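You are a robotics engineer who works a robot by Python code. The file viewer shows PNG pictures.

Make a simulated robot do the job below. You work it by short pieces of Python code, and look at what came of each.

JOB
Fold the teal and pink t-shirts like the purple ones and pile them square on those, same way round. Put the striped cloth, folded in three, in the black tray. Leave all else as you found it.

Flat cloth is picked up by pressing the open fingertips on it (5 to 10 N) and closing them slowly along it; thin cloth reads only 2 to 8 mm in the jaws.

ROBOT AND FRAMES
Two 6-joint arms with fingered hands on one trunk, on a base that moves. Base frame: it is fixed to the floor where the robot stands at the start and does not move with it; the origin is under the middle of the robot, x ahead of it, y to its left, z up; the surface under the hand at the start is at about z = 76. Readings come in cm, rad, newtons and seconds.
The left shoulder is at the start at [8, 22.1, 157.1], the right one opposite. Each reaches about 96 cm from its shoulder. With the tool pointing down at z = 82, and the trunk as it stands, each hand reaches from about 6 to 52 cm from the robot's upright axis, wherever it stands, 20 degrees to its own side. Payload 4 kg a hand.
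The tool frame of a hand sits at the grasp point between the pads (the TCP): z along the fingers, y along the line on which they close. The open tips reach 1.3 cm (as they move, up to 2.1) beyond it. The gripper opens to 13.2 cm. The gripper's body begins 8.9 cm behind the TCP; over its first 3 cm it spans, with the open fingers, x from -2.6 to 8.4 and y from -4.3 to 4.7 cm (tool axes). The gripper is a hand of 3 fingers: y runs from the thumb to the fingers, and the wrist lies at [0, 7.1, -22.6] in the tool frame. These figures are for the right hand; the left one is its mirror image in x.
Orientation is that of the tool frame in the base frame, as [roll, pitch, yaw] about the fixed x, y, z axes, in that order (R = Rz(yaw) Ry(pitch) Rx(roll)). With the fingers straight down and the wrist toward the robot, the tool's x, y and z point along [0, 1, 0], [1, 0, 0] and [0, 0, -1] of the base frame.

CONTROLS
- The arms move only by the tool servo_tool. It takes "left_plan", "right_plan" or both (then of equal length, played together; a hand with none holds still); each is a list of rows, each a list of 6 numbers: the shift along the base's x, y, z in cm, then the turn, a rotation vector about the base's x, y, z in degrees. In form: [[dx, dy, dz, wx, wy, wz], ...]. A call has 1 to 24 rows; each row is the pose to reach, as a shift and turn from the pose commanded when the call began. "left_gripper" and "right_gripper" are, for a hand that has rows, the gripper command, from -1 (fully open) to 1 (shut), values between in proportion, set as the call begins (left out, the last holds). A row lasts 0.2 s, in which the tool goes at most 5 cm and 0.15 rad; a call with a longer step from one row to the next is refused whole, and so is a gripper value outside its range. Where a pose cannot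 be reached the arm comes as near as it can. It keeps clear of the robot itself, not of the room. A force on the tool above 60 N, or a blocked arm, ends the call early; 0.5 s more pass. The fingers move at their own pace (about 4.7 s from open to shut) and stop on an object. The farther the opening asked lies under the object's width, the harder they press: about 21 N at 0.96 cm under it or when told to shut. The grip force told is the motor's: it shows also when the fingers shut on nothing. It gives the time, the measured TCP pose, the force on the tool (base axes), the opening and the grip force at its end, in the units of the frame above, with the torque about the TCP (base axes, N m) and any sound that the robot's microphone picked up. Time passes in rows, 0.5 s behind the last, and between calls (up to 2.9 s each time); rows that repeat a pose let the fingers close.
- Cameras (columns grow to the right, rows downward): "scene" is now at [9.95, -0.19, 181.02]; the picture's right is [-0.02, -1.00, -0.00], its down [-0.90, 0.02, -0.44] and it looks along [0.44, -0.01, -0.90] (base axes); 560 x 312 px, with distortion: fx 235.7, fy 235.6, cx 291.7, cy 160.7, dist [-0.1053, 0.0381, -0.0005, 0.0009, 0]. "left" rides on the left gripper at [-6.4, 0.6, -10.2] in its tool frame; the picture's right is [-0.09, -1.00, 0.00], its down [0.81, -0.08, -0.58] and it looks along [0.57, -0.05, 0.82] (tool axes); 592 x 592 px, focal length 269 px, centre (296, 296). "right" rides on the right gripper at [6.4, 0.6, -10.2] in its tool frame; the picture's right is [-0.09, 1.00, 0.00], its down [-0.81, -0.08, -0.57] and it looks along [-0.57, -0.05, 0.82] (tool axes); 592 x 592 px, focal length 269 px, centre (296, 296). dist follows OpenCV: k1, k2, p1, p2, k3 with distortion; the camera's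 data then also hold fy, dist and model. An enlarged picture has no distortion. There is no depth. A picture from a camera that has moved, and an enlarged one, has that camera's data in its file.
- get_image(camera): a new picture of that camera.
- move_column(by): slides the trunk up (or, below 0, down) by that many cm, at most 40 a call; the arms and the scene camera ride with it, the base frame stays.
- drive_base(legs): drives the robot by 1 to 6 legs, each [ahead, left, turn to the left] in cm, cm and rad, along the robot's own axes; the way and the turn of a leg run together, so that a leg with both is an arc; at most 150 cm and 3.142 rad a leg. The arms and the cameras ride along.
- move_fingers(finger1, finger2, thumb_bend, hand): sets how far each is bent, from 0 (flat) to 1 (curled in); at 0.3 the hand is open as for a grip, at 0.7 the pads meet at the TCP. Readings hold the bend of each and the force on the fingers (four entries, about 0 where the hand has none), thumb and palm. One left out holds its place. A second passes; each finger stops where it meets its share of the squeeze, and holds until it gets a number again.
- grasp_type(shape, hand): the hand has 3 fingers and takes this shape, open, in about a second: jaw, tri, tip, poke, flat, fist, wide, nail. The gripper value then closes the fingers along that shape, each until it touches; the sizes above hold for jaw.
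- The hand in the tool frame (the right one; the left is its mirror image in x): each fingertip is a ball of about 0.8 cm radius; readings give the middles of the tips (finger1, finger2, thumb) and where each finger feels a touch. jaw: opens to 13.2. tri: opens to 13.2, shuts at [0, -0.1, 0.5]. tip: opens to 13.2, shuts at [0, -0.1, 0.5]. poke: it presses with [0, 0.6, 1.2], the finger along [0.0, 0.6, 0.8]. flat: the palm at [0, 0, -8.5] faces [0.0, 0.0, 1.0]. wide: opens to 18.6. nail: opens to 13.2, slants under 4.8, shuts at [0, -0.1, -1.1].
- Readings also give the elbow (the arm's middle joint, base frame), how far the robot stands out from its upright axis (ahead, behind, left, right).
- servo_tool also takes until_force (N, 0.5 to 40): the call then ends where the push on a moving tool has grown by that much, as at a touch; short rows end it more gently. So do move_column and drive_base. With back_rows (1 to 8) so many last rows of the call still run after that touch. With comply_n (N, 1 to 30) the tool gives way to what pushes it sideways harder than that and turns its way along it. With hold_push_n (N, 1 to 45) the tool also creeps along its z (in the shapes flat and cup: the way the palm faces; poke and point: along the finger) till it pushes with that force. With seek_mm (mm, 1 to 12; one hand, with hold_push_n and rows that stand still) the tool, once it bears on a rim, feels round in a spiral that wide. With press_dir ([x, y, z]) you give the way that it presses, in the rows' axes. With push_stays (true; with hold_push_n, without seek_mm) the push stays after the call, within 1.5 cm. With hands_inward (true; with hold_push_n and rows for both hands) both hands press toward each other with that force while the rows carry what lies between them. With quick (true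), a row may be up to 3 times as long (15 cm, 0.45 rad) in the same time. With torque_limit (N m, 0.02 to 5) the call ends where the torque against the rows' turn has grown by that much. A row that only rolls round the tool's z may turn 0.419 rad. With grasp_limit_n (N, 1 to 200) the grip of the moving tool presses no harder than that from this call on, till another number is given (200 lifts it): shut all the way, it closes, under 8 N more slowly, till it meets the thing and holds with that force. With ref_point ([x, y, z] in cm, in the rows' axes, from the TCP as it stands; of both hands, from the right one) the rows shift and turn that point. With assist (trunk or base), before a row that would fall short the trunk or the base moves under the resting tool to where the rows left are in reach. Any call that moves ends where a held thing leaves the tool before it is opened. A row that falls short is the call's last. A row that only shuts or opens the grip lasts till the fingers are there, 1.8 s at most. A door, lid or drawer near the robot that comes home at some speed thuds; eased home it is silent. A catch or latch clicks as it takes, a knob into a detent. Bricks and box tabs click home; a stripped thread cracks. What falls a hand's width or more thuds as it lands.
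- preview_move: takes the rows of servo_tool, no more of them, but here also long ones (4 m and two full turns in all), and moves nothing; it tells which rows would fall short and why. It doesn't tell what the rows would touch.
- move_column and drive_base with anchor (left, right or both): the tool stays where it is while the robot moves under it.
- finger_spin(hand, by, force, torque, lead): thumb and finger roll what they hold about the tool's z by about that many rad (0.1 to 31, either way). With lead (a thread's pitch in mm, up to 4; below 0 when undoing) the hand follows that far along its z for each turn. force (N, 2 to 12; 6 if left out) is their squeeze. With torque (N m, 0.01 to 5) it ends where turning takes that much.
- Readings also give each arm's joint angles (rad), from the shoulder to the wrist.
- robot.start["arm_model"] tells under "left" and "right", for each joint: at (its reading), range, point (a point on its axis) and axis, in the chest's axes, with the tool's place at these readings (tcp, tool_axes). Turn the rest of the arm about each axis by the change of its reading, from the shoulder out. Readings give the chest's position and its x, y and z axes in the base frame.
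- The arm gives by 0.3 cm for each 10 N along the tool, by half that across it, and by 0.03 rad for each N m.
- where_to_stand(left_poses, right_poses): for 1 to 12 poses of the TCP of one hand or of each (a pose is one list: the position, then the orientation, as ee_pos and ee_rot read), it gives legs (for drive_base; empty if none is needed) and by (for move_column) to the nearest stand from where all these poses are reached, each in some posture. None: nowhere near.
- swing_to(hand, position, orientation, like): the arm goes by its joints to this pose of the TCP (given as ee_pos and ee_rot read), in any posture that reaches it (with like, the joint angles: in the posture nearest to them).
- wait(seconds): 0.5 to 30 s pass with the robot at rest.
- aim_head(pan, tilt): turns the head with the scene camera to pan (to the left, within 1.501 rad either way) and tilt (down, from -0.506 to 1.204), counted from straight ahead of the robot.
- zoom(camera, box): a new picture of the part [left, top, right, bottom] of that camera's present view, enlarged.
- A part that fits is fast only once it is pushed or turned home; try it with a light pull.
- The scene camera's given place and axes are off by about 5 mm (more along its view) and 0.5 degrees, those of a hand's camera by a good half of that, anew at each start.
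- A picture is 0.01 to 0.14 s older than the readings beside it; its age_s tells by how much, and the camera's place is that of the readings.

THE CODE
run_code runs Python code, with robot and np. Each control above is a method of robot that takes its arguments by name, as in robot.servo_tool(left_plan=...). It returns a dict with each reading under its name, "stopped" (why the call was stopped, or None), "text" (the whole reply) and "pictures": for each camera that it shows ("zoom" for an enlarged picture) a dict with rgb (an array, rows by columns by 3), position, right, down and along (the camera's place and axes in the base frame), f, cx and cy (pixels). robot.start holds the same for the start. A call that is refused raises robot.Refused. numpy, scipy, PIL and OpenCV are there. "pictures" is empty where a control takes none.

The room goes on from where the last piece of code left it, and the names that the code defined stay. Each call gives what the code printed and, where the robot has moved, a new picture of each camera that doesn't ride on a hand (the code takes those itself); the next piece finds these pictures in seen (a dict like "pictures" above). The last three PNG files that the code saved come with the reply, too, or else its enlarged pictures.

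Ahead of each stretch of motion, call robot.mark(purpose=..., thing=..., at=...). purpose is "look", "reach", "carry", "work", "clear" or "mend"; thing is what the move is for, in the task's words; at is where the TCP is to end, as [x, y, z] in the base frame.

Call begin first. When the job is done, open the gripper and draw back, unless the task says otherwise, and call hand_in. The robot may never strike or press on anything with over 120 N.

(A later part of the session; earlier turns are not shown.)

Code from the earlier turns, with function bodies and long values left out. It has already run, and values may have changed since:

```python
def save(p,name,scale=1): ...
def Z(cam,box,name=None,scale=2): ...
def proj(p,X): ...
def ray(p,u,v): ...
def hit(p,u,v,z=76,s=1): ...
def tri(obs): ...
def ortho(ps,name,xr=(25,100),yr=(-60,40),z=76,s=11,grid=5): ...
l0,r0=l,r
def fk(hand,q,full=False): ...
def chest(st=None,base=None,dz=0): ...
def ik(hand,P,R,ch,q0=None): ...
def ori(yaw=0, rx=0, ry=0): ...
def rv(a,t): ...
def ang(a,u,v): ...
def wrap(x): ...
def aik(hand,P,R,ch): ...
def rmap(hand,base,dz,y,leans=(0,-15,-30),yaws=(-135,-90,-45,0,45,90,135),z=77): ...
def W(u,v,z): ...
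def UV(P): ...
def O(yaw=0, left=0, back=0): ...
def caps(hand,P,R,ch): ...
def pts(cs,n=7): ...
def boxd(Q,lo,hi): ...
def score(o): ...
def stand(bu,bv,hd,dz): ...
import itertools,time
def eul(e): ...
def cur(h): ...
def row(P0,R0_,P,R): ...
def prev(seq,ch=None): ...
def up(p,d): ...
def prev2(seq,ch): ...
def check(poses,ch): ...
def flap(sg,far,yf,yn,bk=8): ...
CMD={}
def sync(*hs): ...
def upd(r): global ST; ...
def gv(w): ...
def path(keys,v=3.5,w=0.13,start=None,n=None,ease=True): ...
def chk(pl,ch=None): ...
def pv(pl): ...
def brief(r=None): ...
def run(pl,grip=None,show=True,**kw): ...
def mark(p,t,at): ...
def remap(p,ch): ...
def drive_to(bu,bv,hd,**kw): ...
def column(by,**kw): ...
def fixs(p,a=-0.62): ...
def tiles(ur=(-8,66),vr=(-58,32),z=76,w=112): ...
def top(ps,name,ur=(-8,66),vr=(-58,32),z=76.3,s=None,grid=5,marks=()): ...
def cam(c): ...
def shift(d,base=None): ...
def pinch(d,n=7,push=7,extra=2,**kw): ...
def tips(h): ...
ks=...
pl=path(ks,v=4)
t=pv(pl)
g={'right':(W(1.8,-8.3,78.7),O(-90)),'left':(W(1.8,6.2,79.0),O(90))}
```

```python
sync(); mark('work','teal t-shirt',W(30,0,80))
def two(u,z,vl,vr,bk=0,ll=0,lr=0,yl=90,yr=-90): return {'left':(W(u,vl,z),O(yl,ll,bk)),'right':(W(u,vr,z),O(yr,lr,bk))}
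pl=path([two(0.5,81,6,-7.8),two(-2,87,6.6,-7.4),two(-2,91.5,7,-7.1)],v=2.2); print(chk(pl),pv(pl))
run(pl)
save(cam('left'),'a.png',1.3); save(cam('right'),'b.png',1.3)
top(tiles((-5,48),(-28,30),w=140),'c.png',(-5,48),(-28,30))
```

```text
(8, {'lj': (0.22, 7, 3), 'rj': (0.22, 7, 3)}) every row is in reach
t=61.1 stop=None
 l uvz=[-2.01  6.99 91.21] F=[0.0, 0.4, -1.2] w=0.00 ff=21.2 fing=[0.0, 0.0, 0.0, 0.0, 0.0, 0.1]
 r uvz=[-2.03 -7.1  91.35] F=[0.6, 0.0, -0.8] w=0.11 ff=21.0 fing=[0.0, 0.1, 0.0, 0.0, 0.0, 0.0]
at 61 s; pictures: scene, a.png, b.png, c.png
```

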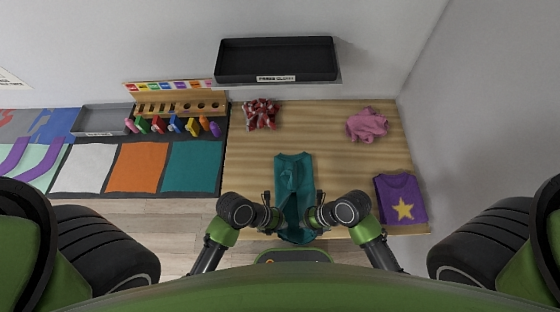

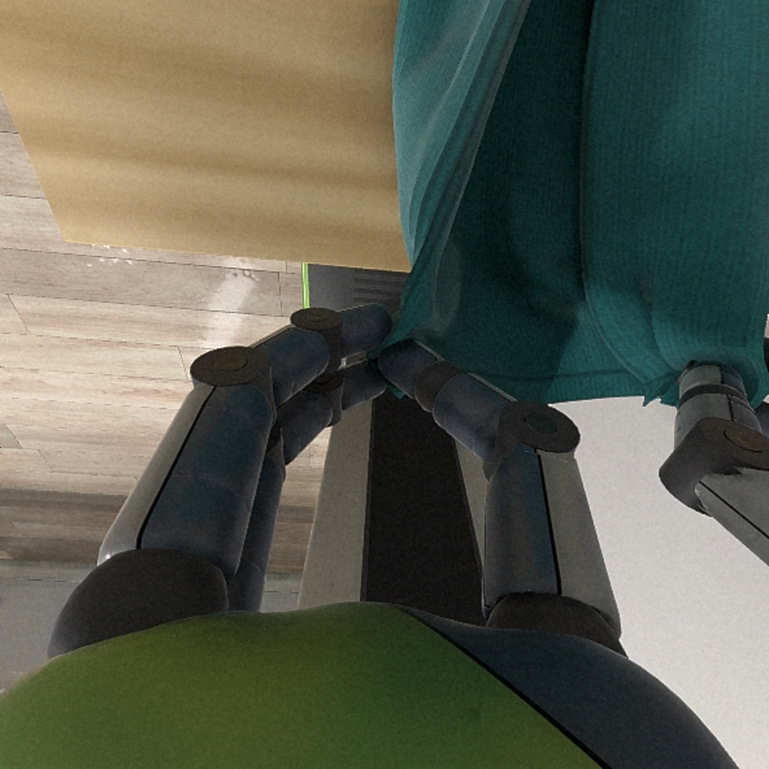

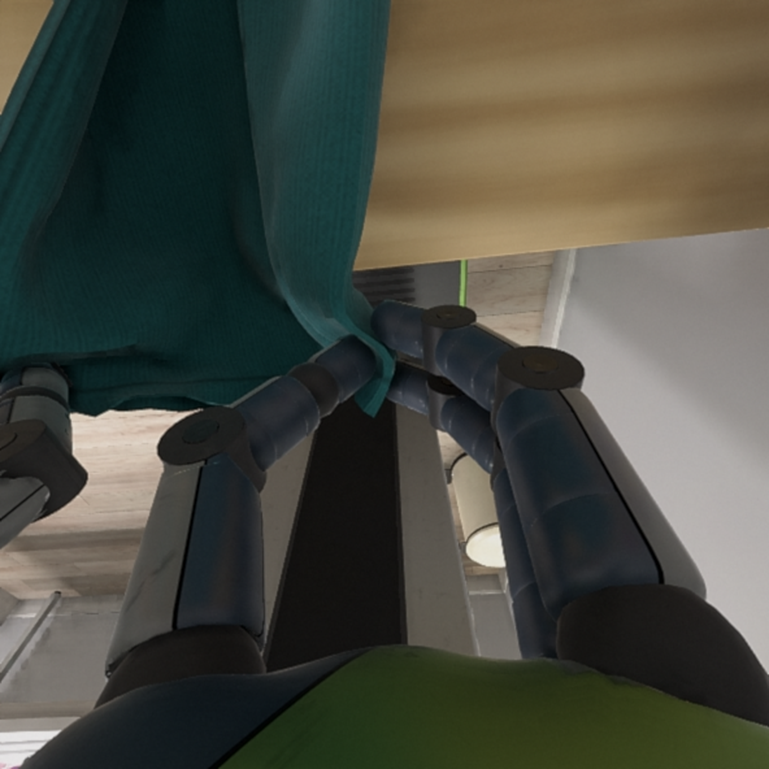

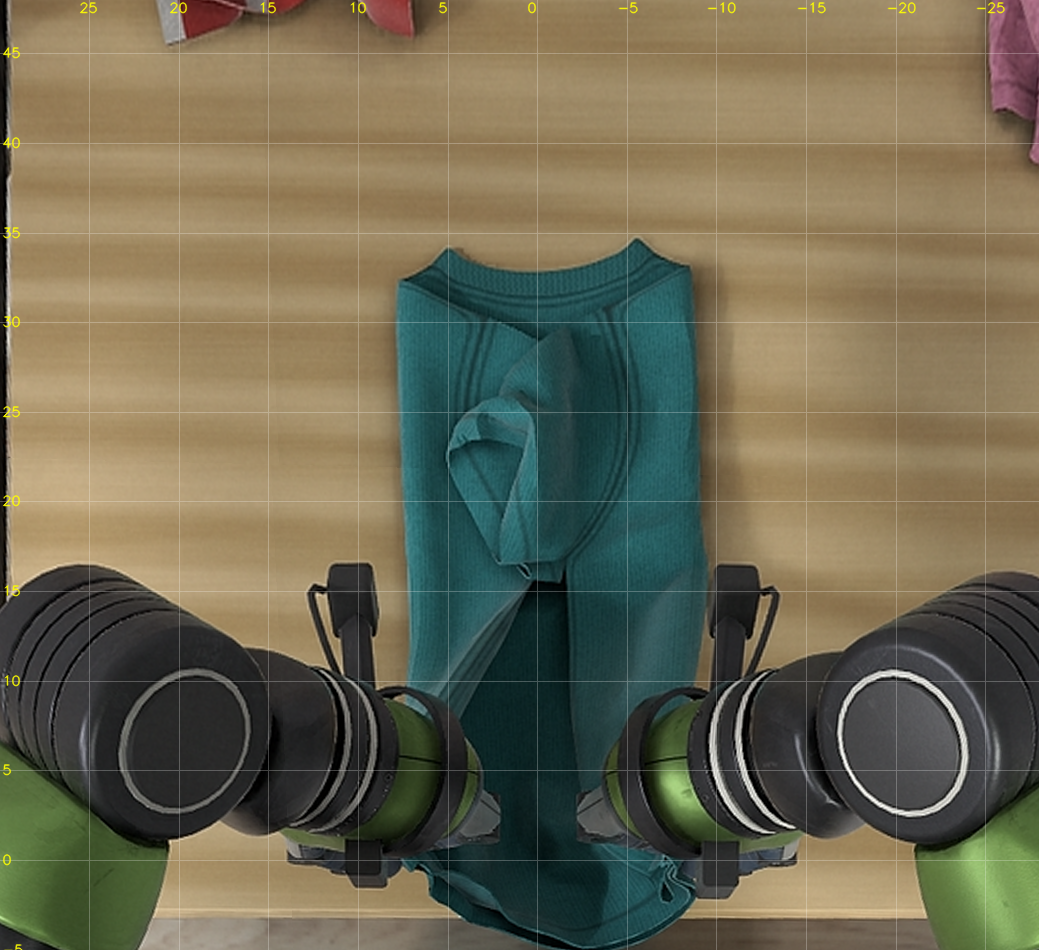

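```python
pl=path([two(7,91,7,-7.4),two(17,88.5,6.9,-7.6),two(25.5,85,6.7,-7.7),two(29.6,81.2,6.6,-7.7)],v=3); print(chk(pl),pv(pl))
run(pl)
save(cam('left'),'a.png',1.3); save(cam('right'),'b.png',1.3)
top(tiles((0,40),(-22,22),w=140),'c.png',(0,40),(-22,22),z=77)
```

```text
(13, {'lj': (0.24, 0, 3), 'rj': (0.24, 0, 3)}) every row is in reach
t=64.3 stop=None
 l uvz=[29.66  6.65 80.85] F=[-0.2, -0.3, -0.1] w=0.00 ff=20.9 fing=[0.0, 0.1, 0.0, 0.0, 0.0, 0.1]
 r uvz=[29.59 -7.68 81.01] F=[0.1, 0.0, 0.0] w=0.11 ff=21.0 fing=[0.0, 0.1, 0.0, 0.0, 0.0, 0.0]
at 64 s; pictures: scene, a.png, b.png, c.png
```

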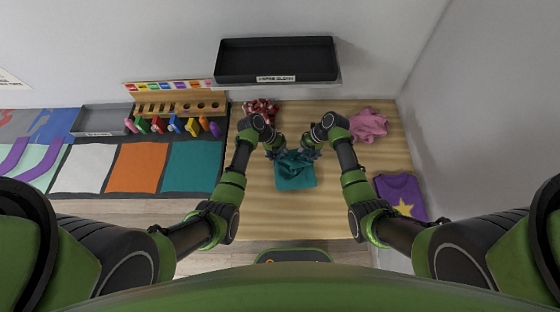

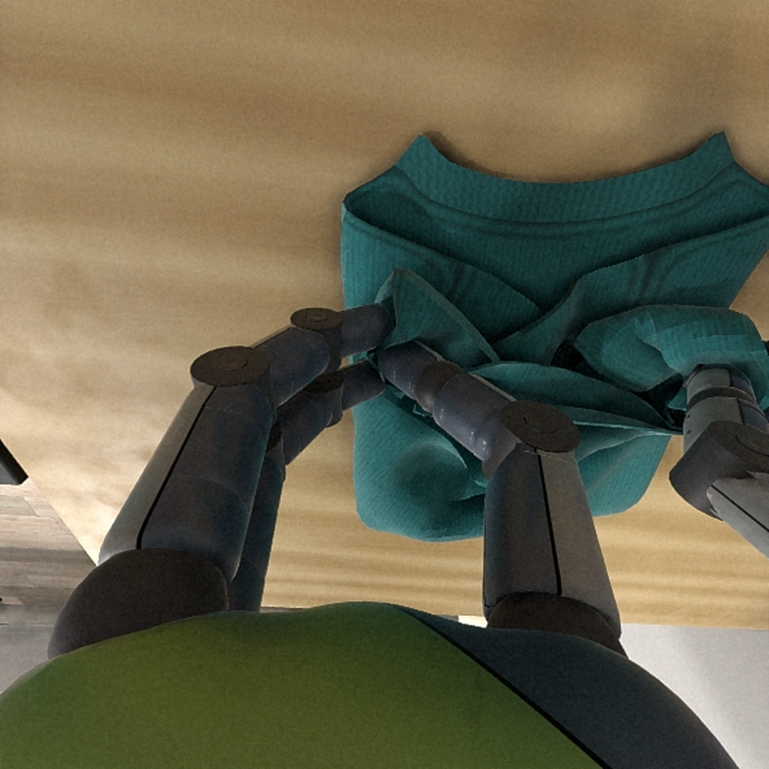

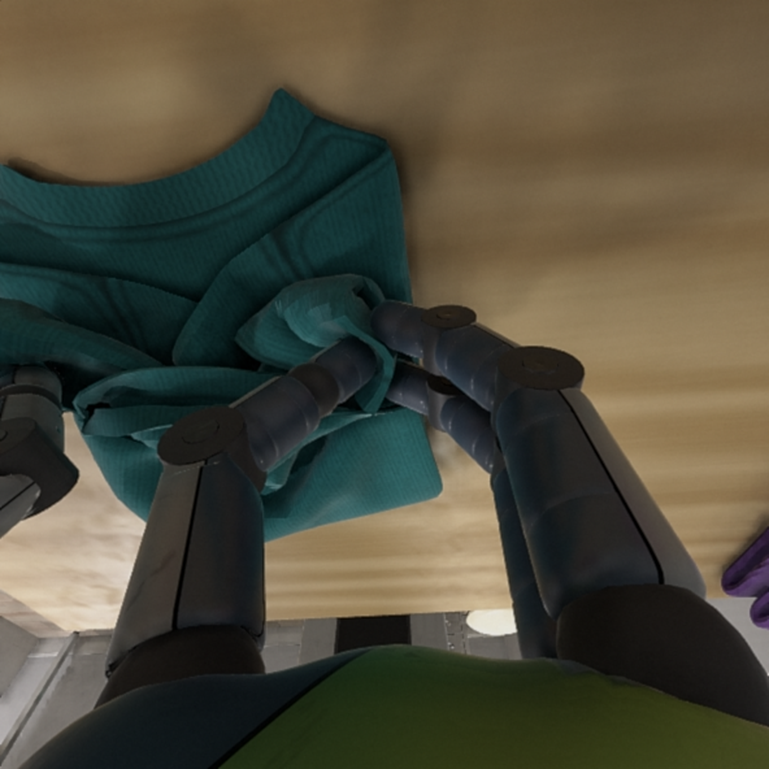

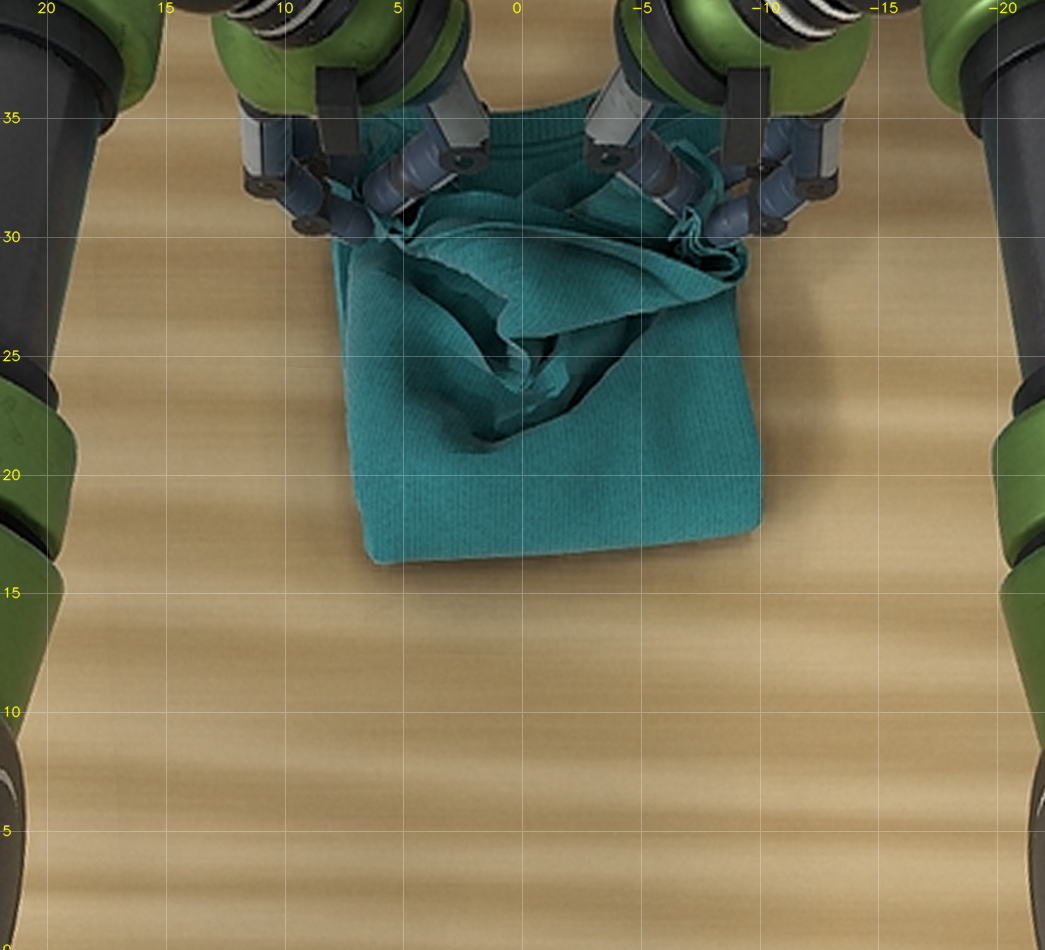

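```python
top(cam('left'),'a.png',(12,44),(-16,16),z=76.8,grid=2,s=28)
top(cam('right'),'b.png',(12,44),(-16,16),z=76.8,grid=2,s=28)
Z('scene',[262,140,332,196],'c.png',2)
```

```text
at 64 s; pictures: a.png, b.png, c.png
```

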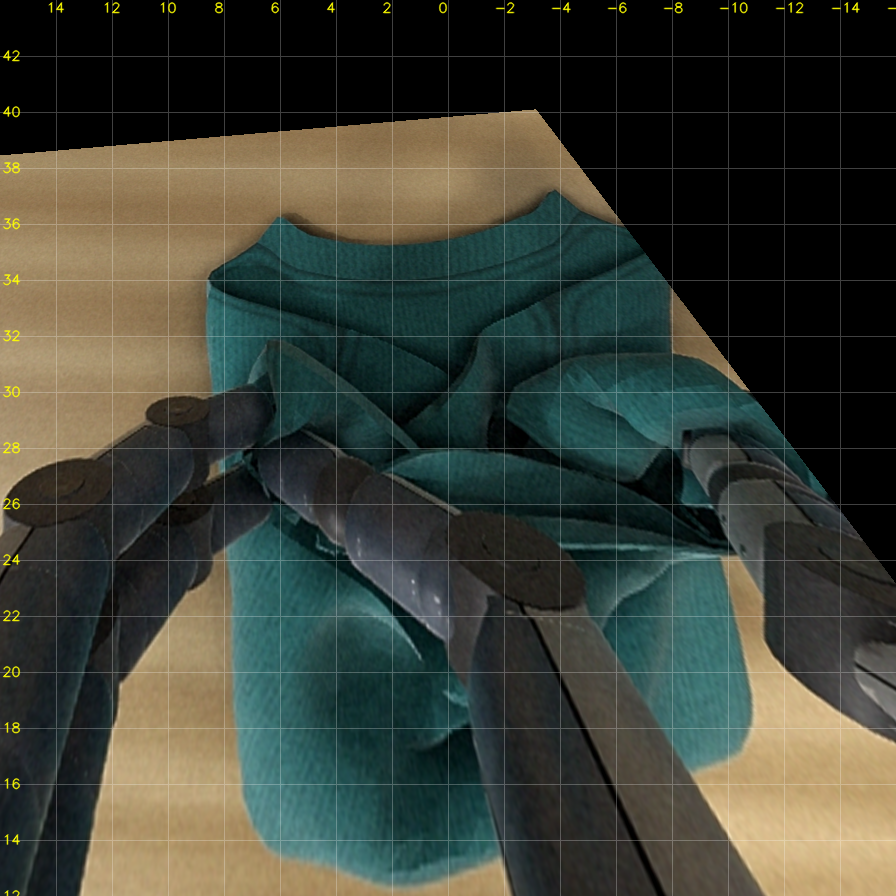

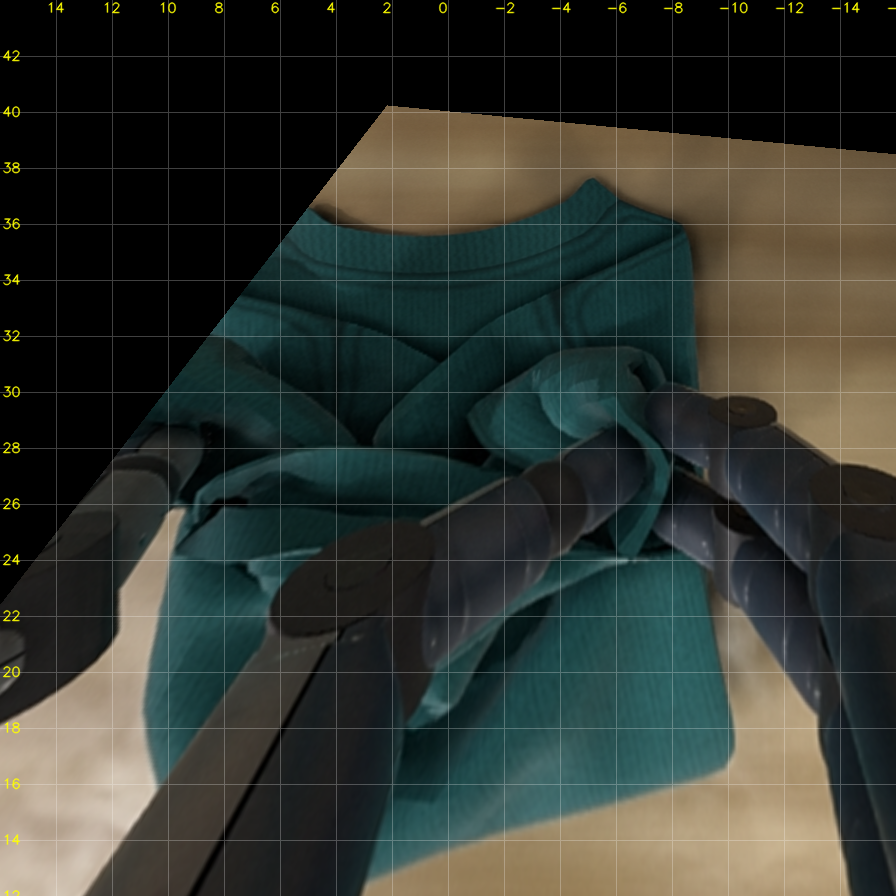

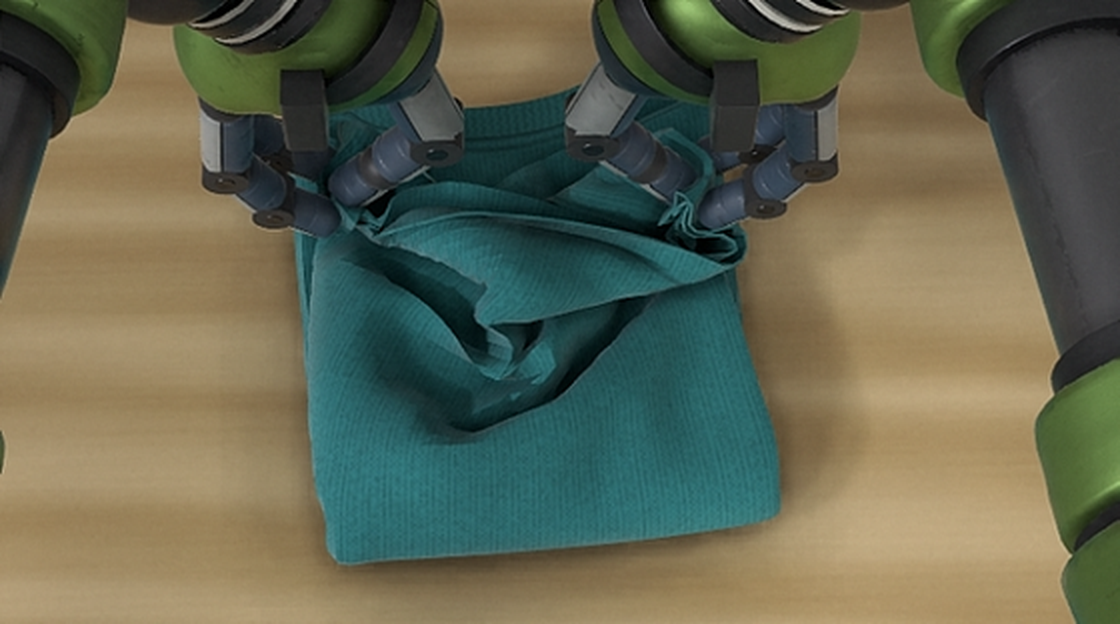

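```python
sync(); mark('mend','teal t-shirt',W(14.5,0,98.5))
pl=path([two(24,88.5,6.9,-7.8),two(14.5,98.6,7.0,-8.0)],v=3); print(chk(pl)); t=pv(pl); print(t)
if 'every row' in t: run(pl)
save(cam('left'),'a.png',1.3); save(cam('right'),'b.png',1.3)
top(tiles((0,44),(-22,22),w=140),'c.png',(0,44),(-22,22),z=77)
```

```text
(9, {'lj': (0.17, 8, 5), 'rj': (0.14, 8, 5)})
every row is in reach
t=67.5 stop=None
 l uvz=[14.46  7.   98.67] F=[-0.2, -0.3, -0.7] w=0.00 ff=20.9 fing=[0.0, 0.0, 0.1, 0.1, 0.0, 0.0]
 r uvz=[14.44 -8.04 98.63] F=[0.5, -0.3, -0.5] w=0.11 ff=21.7 fing=[0.0, 0.0, 0.0, 0.1, 0.0, 0.0]
at 67 s; pictures: scene, a.png, b.png, c.png
```

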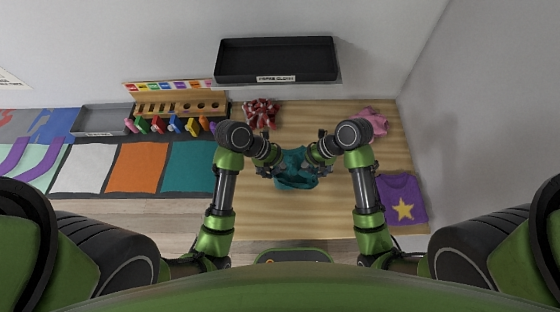

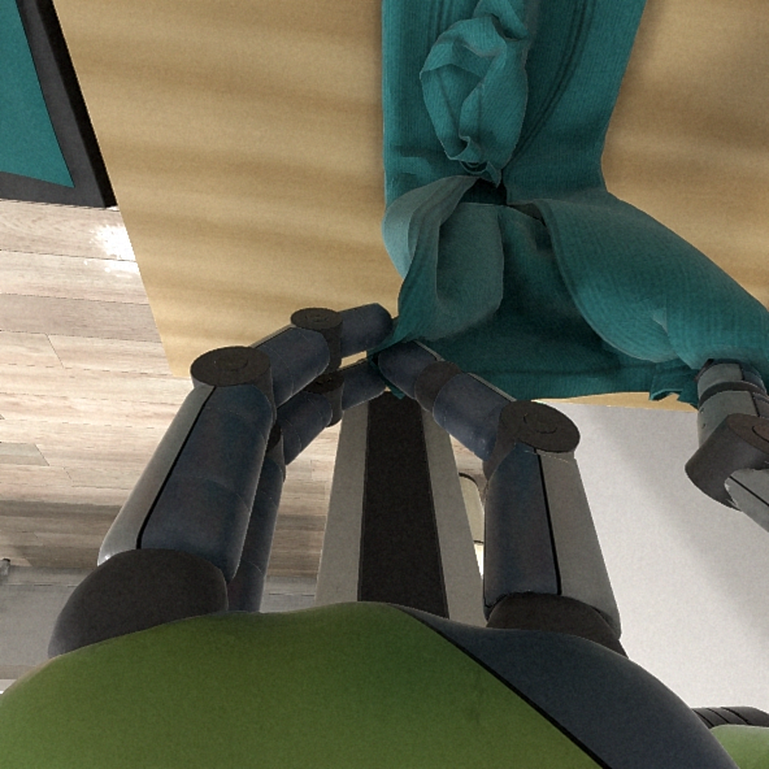

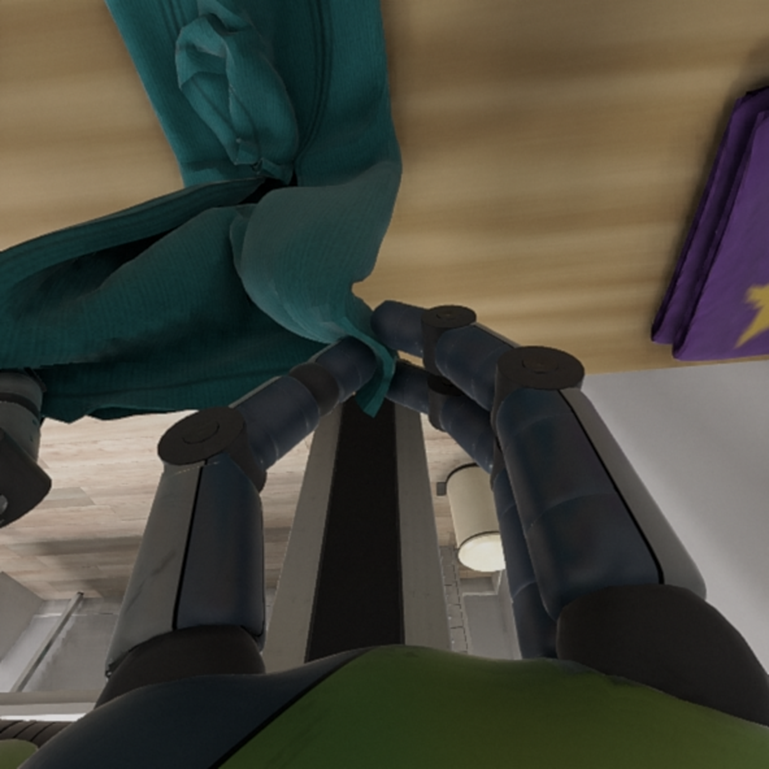

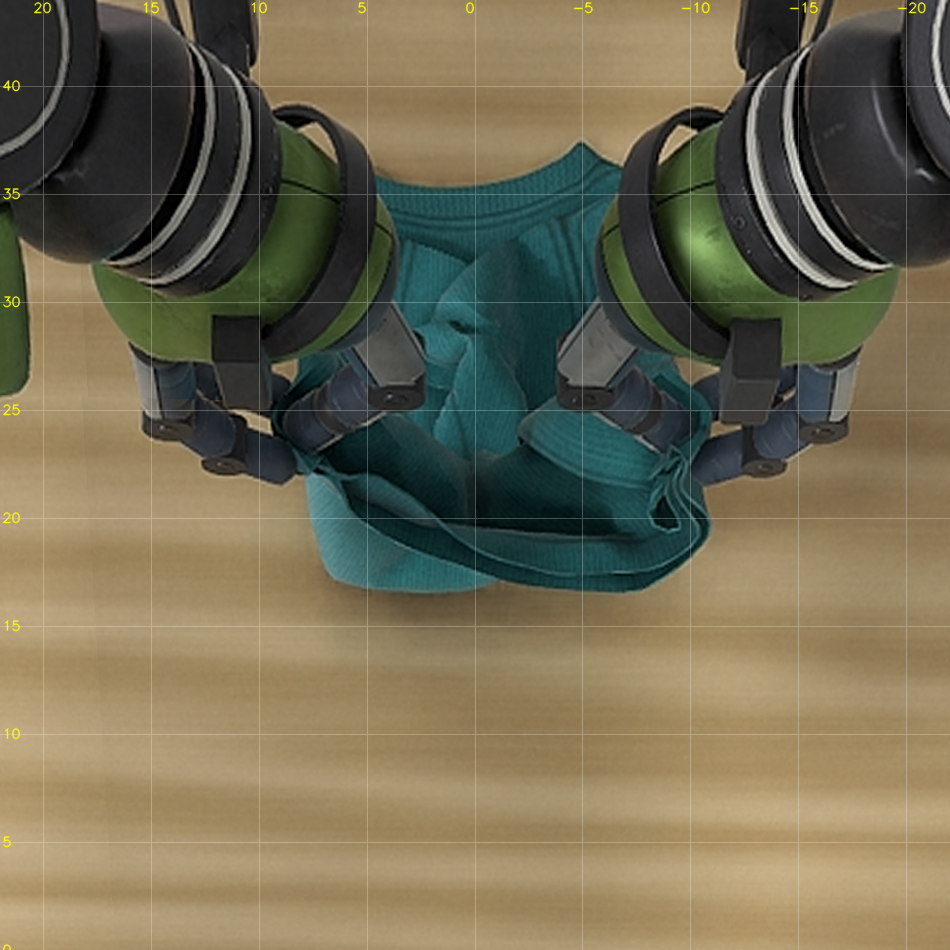

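```python
sync(); mark('work','teal t-shirt',W(33,0,81))
pl=path([two(12.5,96.6,7.4,-8.3),two(19,95.3,7.6,-8.4),two(26.5,90.5,7.7,-8.4),two(31,85.3,7.7,-8.3)],v=2.5); print(chk(pl)); t=pv(pl); print(t)
if 'every row' in t: run(pl)
save(cam('left'),'a.png',1.3); save(cam('right'),'b.png',1.3)
top(tiles((4,44),(-22,22),w=140),'c.png',(4,44),(-22,22),z=77)
```

```text
(12, {'lj': (0.18, 0, 5), 'rj': (0.16, 0, 5)})
every row is in reach
t=70.4 stop=None
 l uvz=[30.96  7.72 85.34] F=[-0.5, -0.2, 0.1] w=0.00 ff=20.7 fing=[0.0, 0.0, 0.0, 0.0, 0.0, 0.0]
 r uvz=[30.94 -8.31 85.35] F=[0.2, 0.3, 0.2] w=0.11 ff=21.1 fing=[0.0, 0.0, 0.0, 0.1, 0.0, 0.0]
at 70 s; pictures: scene, a.png, b.png, c.png
```

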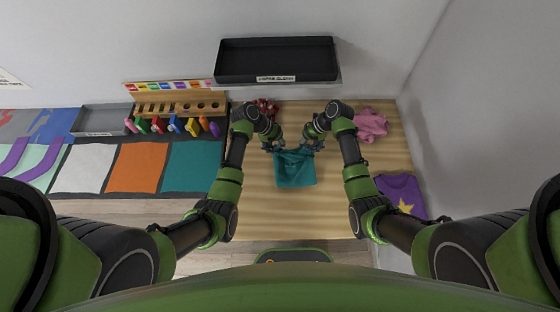

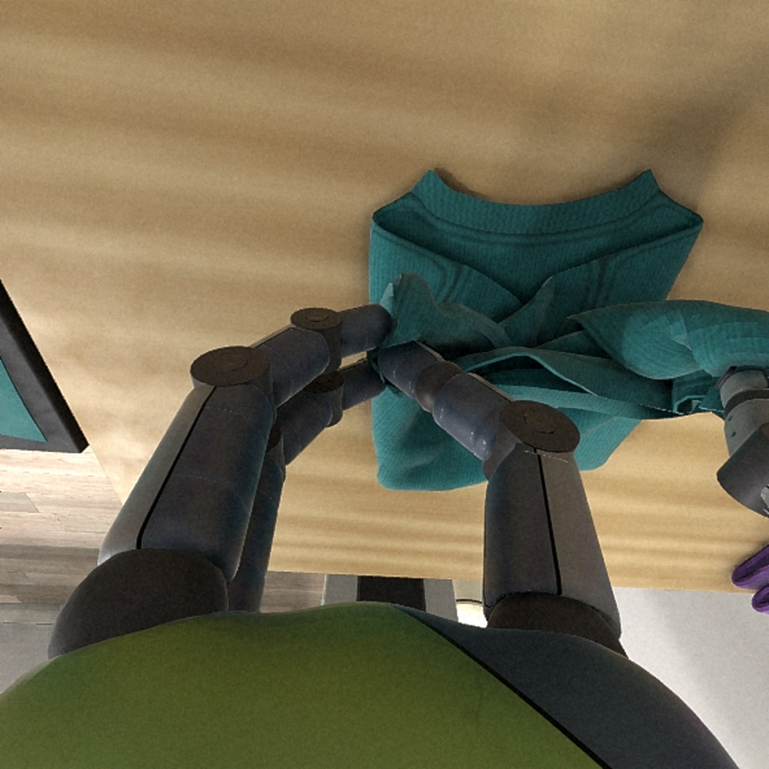

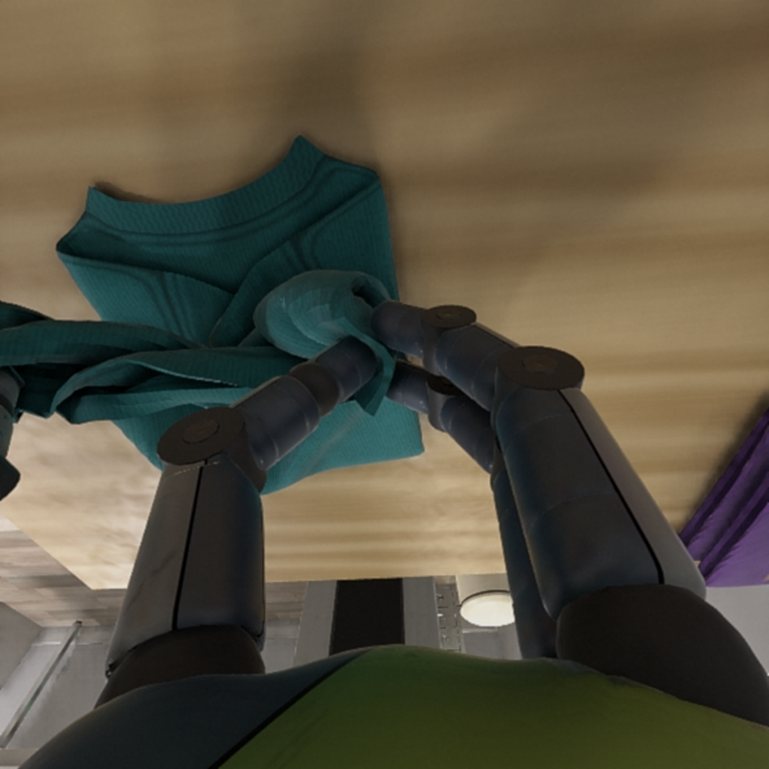

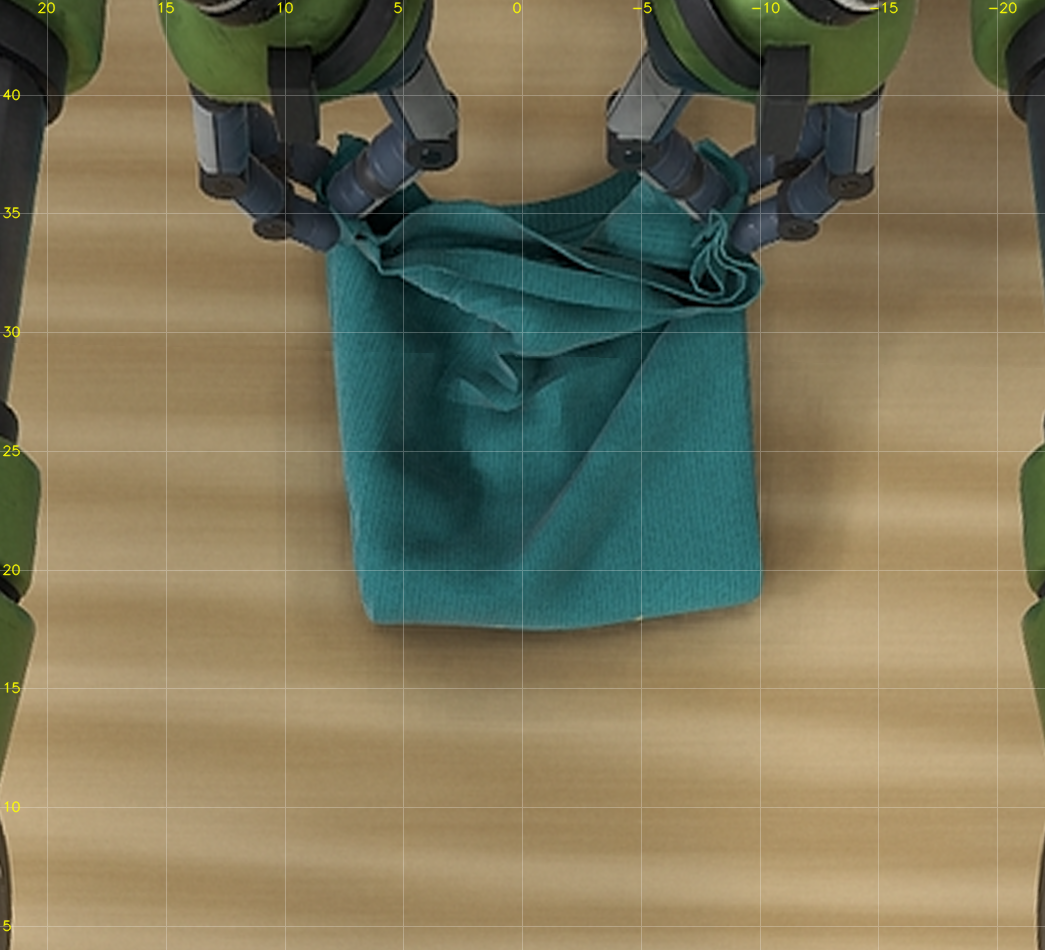

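```python
sync()
pl=path([two(23,92.5,7.5,-8.4),two(13,95.3,7.3,-8.5),two(5.5,91.8,7.2,-8.6)],v=3); print(chk(pl))
run(pl)
top(tiles((0,44),(-22,22),w=140),'a.png',(0,44),(-22,22),z=77)
pl=path([two(14,94,7.3,-8.5),two(23,91,7.5,-8.4),two(28.3,85.5,7.5,-8.3),two(30.3,81.8,7.4,-8.2)],v=2.5); print(chk(pl))
run(pl)
save(cam('left'),'b.png',1.3)
top(tiles((4,44),(-22,22),w=140),'c.png',(4,44),(-22,22),z=77)
```

```text
(11, {'lj': (0.24, 6, 5), 'rj': (0.22, 5, 5)})
t=73.2 stop=None
 l uvz=[ 5.48  7.18 91.79] F=[0.4, -0.3, 0.2] w=0.00 ff=20.9 fing=[0.0, 0.0, 0.0, 0.1, 0.1, 0.0]
 r uvz=[ 5.53 -8.6  91.82] F=[0.9, -0.2, 0.0] w=0.11 ff=20.9 fing=[0.1, 0.0, 0.1, 0.0, 0.0, 0.1]
(14, {'rj': (0.24, 4, 5)})
t=76.7 stop=None
 l uvz=[30.27  7.41 81.73] F=[-0.7, 0.3, 0.2] w=0.00 ff=21.0 fing=[0.1, 0.1, 0.1, 0.1, 0.0, 0.0]
 r uvz=[30.33 -8.14 81.72] F=[0.1, -0.1, 0.0] w=0.11 ff=20.9 fing=[0.0, 0.1, 0.0, 0.0, 0.0, 0.0]
at 77 s; pictures: scene, a.png, b.png, c.png
```

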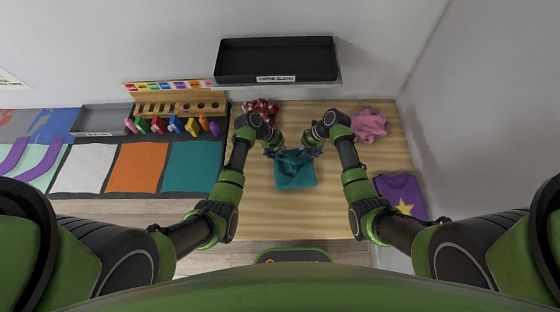

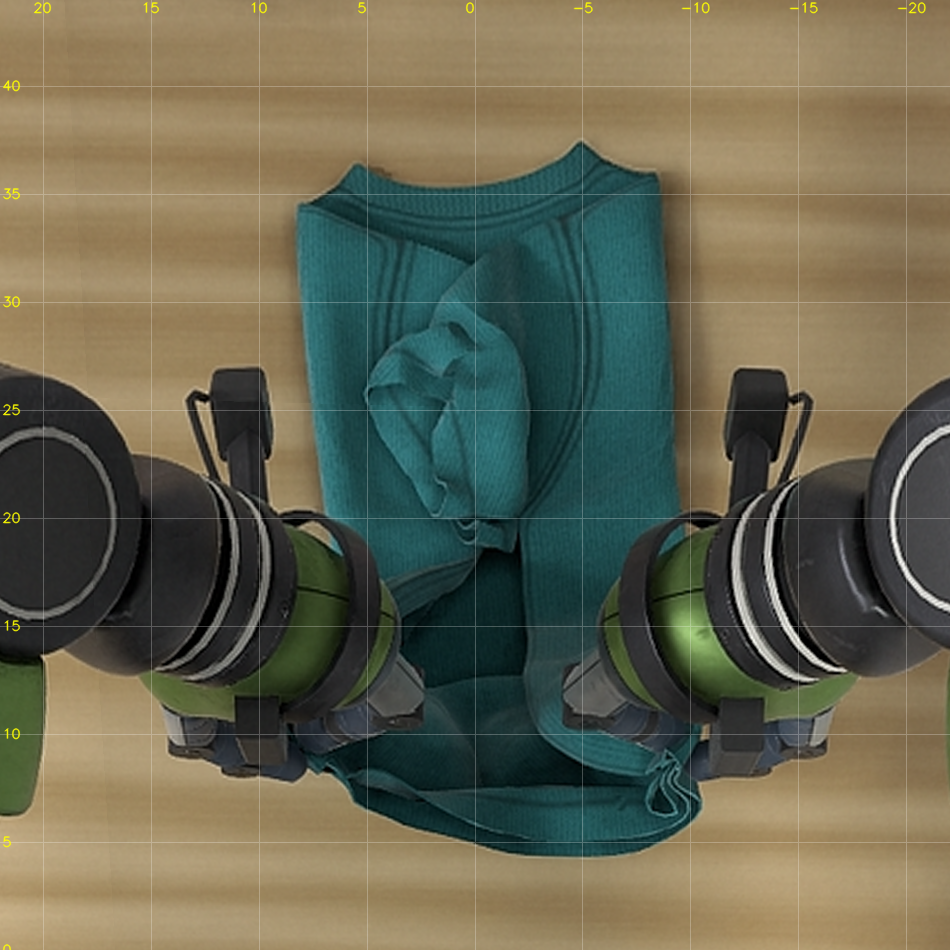

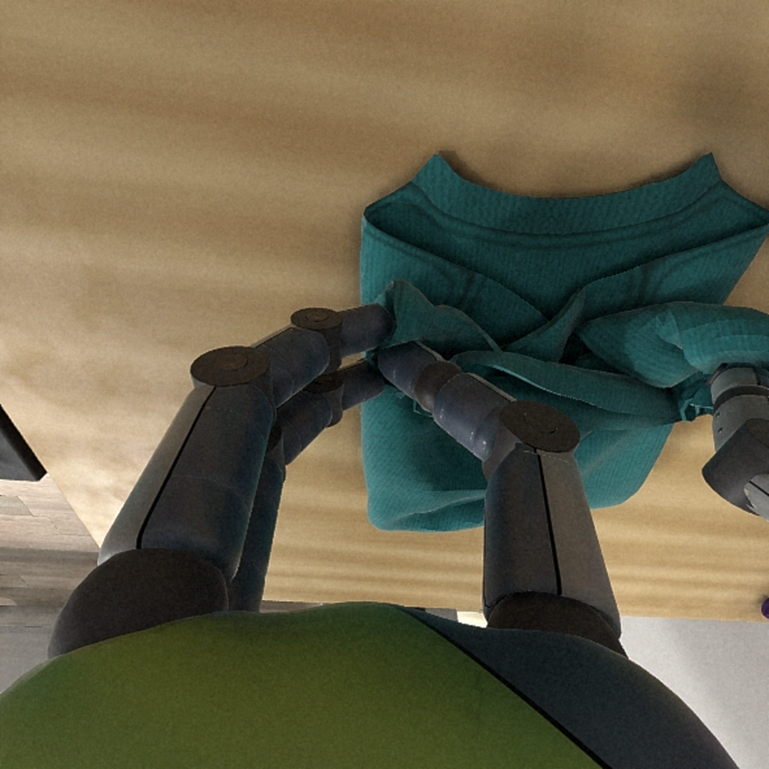

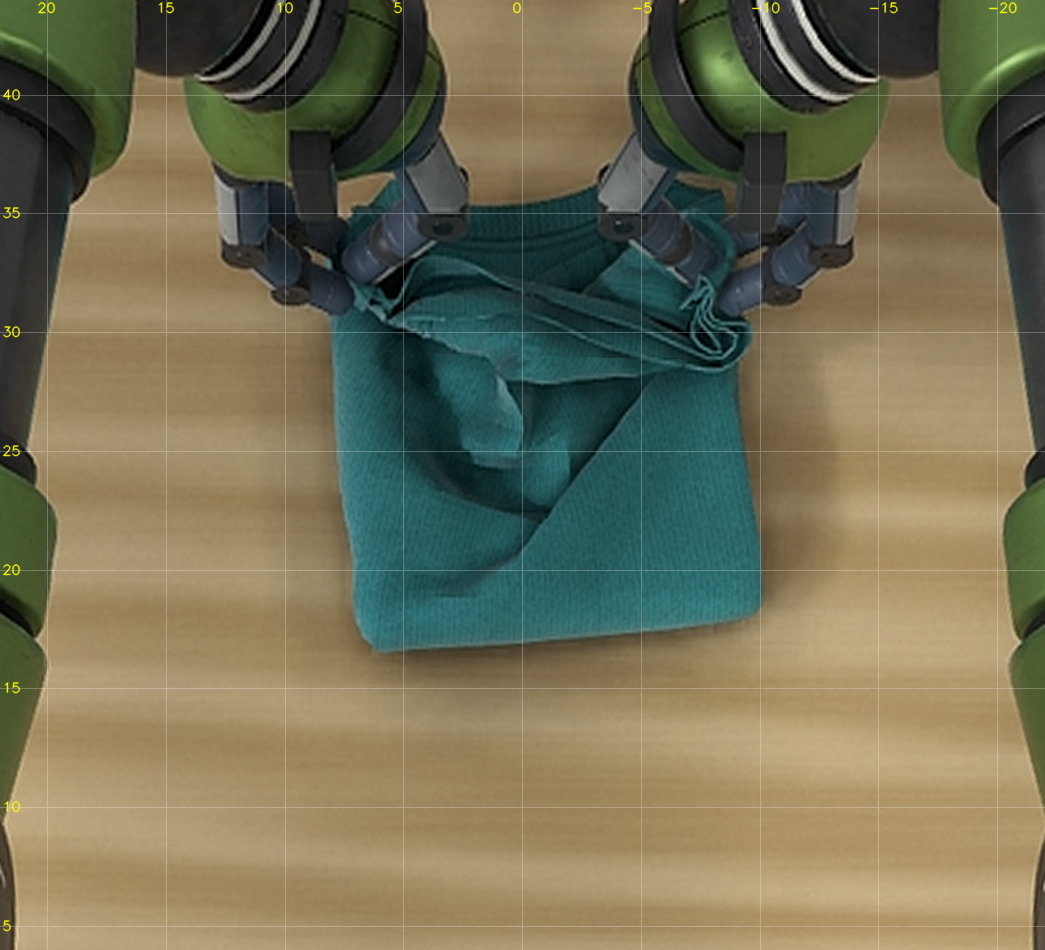

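```python
sync()
run(path([two(33.2,81.0,7.6,-7.8)],v=1.0),show=False)
mark('clear','teal t-shirt',W(30,0,88))
run(path([two(33.6,81.5,7.6,-7.8)],n=5,ease=False),grip={'left':2.6,'right':2.6},show=False)
run(path([two(33.4,85.5,8.2,-8.4)],v=1.5))
save(cam('left'),'a.png',1.3); save(cam('right'),'b.png',1.3)
top(tiles((4,44),(-22,22),w=140),'c.png',(4,44),(-22,22),z=77)
```

```text
t=80.8 stop=None
 l uvz=[33.47  8.14 85.47] F=[-0.2, 0.1, -1.0] w=2.75 ff=0.1 fing=[0.0, 0.0, 0.1, 0.0, 0.0, 0.0]
 r uvz=[33.4  -8.42 85.46] F=[0.2, -0.1, -0.9] w=2.52 ff=0.0 fing=[0.0, 0.1, 0.0, 0.1, 0.0, 0.1]
at 81 s; pictures: scene, a.png, b.png, c.png
```

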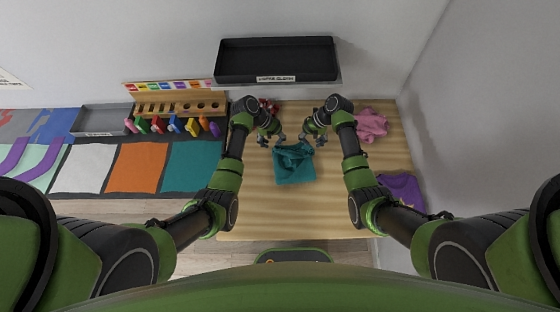

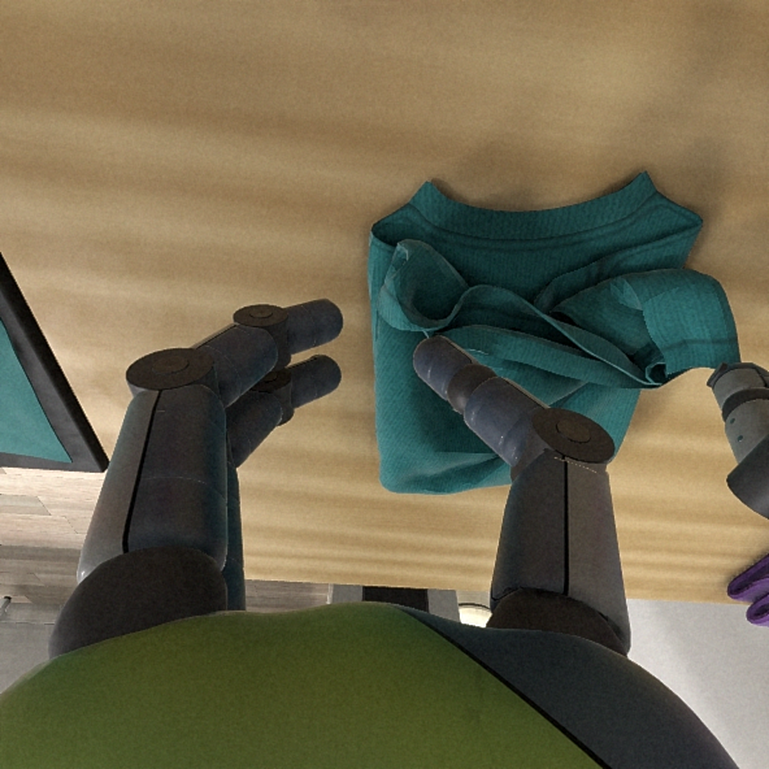

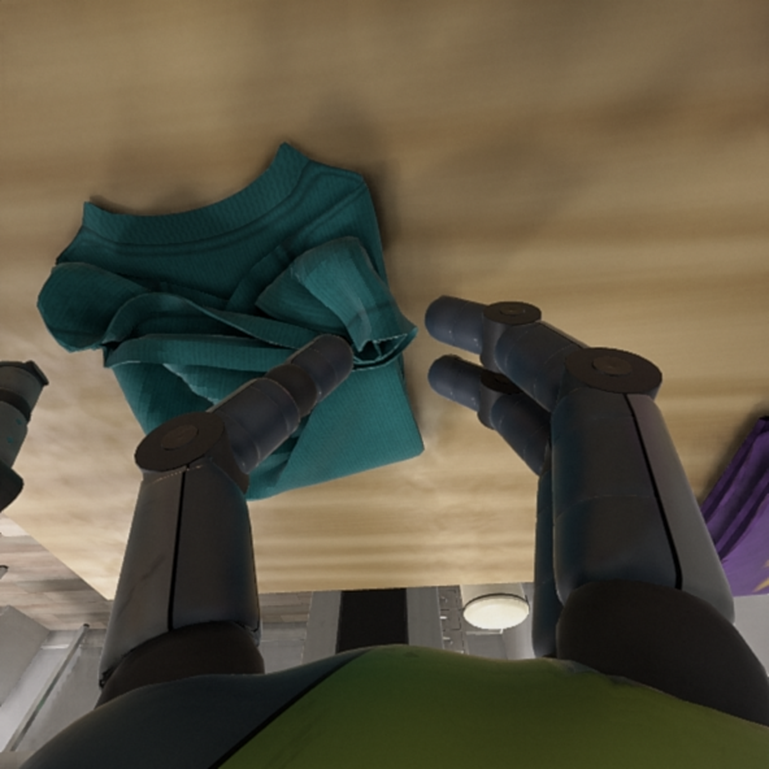

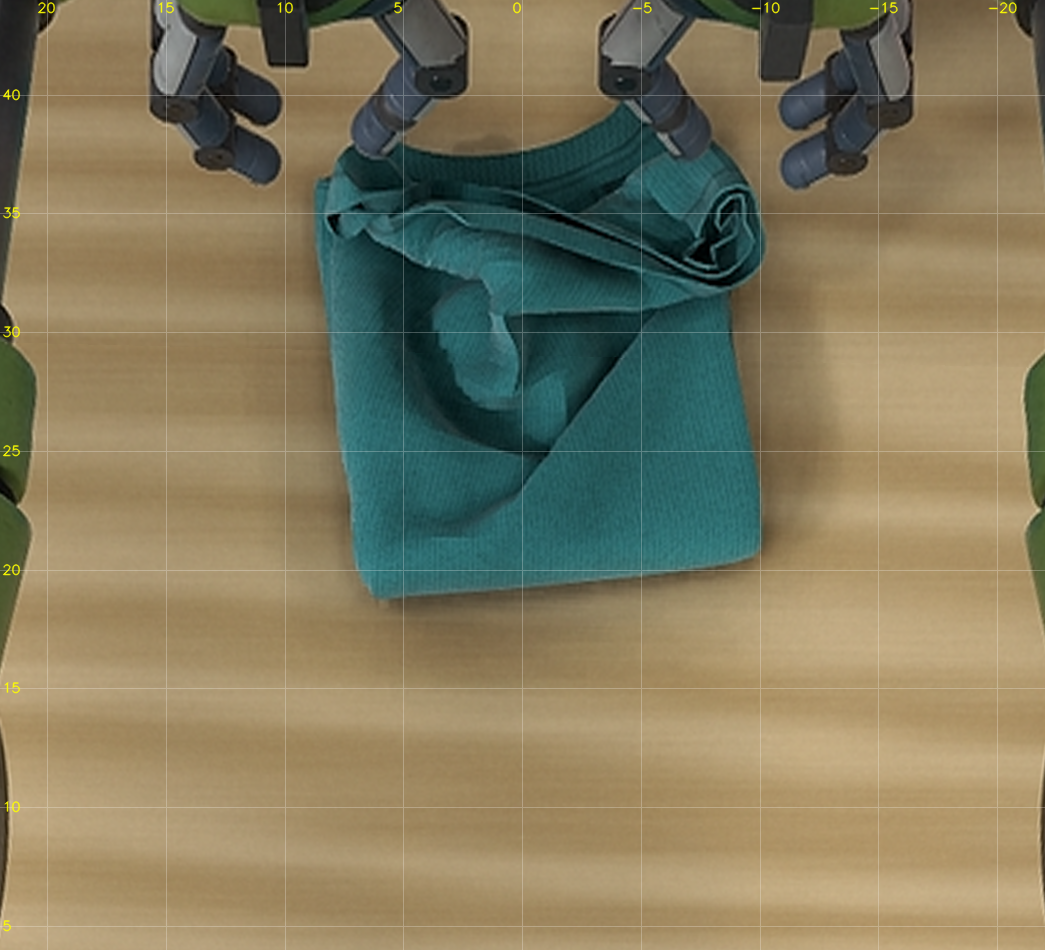

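```python
zz=fixs(Z('scene',[345,215,425,270],'a.png',2))
print(r0['position'])
# wall from the baseboard and the table edge seen by the right camera at the start
for (u,v,z) in [(60,334,0),(60,322,8),(600,590,76)]: print(UV(hit(r0,u,v,z,1.5)))
def rotseq(h,y0,y1,c0,c1,n=7):
    return [{h:(W(*(np.array(c0)+(np.array(c1)-np.array(c0))*min(1,t*1.6)),78.5),O(y0+(y1-y0)*t))} for t in np.linspace(0,1,n)]
def layseq(c,yl,yr,ln=15):
    s=[]
    for u,v,z,bk,l in [(c[0]+9,c[1],78,0,0),(c[0]+9,c[1],103,20,5),(22,-42.8,103,20,ln),(12,-42.8,96,35,ln),(2,-42.8,83,55,ln)]:
        s.append({'left':(W(u,v+6.5,z),O(yl,l,bk)),'right':(W(u,v-6.5,z),O(yr,l,bk))})
    return s
res=[]
for bu,bv,hd,dz in itertools.product([-23,-27],[-8,-14,-20],[0,-12,-24],[0,-5,-10]):
    ch=stand(bu,bv,hd,dz)
    a=max((round(min(score(check(p,ch)) for p in rotseq(h,y0,y1,(29,-0.7),(15,-15))),1),h) for h,y0,y1 in[('left',96,-90),('right',-84,90)])
    b=max((round(min(score({k:(v+2.5 if 'wall' in k else v) for k,v in check(p,ch).items()}) for p in layseq((15,-15),yl,yr)),1),yl,yr) for yl,yr in[(30,30),(45,20),(60,0),(-30,-30),(45,45)])
    res.append((min(a[0],b[0]),bu,bv,hd,dz,a,b))
res.sort(key=lambda x:-x[0])
for r_ in res[:14]: print(r_)
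```

```text
[ 51.24 -19.05  98.6 ]
[-79.88 -58.48   0.  ]
[-70.64 -52.67   8.  ]
[ 30.57 -53.73  76.  ]
(-6.9, -23, -8, 0, 0, (-6.9, 'left'), (-5.7, 45, 45))
(-7.2, -23, -14, 0, 0, (8.4, 'left'), (-7.2, 45, 45))
(-7.5, -23, -20, 0, 0, (9.0, 'left'), (-7.5, -30, -30))
(-8.1, -23, -8, -12, -5, (3.6, 'left'), (-8.1, 45, 45))
(-8.1, -27, -8, 0, -5, (-2.4, 'left'), (-8.1, 45, 45))
(-9.0, -23, -8, 0, -5, (7.2, 'left'), (-9.0, 45, 45))
(-9.0, -23, -14, -12, -5, (2.1, 'left'), (-9.0, 45, 45))
(-9.0, -27, -14, 0, -5, (6.3, 'left'), (-9.0, -30, -30))
(-9.0, -27, -20, 0, -5, (3.9, 'left'), (-9.0, -30, -30))
(-9.6, -23, -8, -24, -10, (-3.0, 'left'), (-9.6, 45, 45))
(-9.9, -23, -20, 0, -5, (2.4, 'left'), (-9.9, -30, -30))
(-9.9, -27, -8, -12, -10, (-0.6, 'left'), (-9.9, 45, 45))
(-10.2, -23, -14, 0, -5, (3.9, 'left'), (-10.2, -30, -30))
(-10.2, -23, -20, -12, -5, (1.2, 'left'), (-10.2, -30, -30))
at 81 s; pictures: a.png
```

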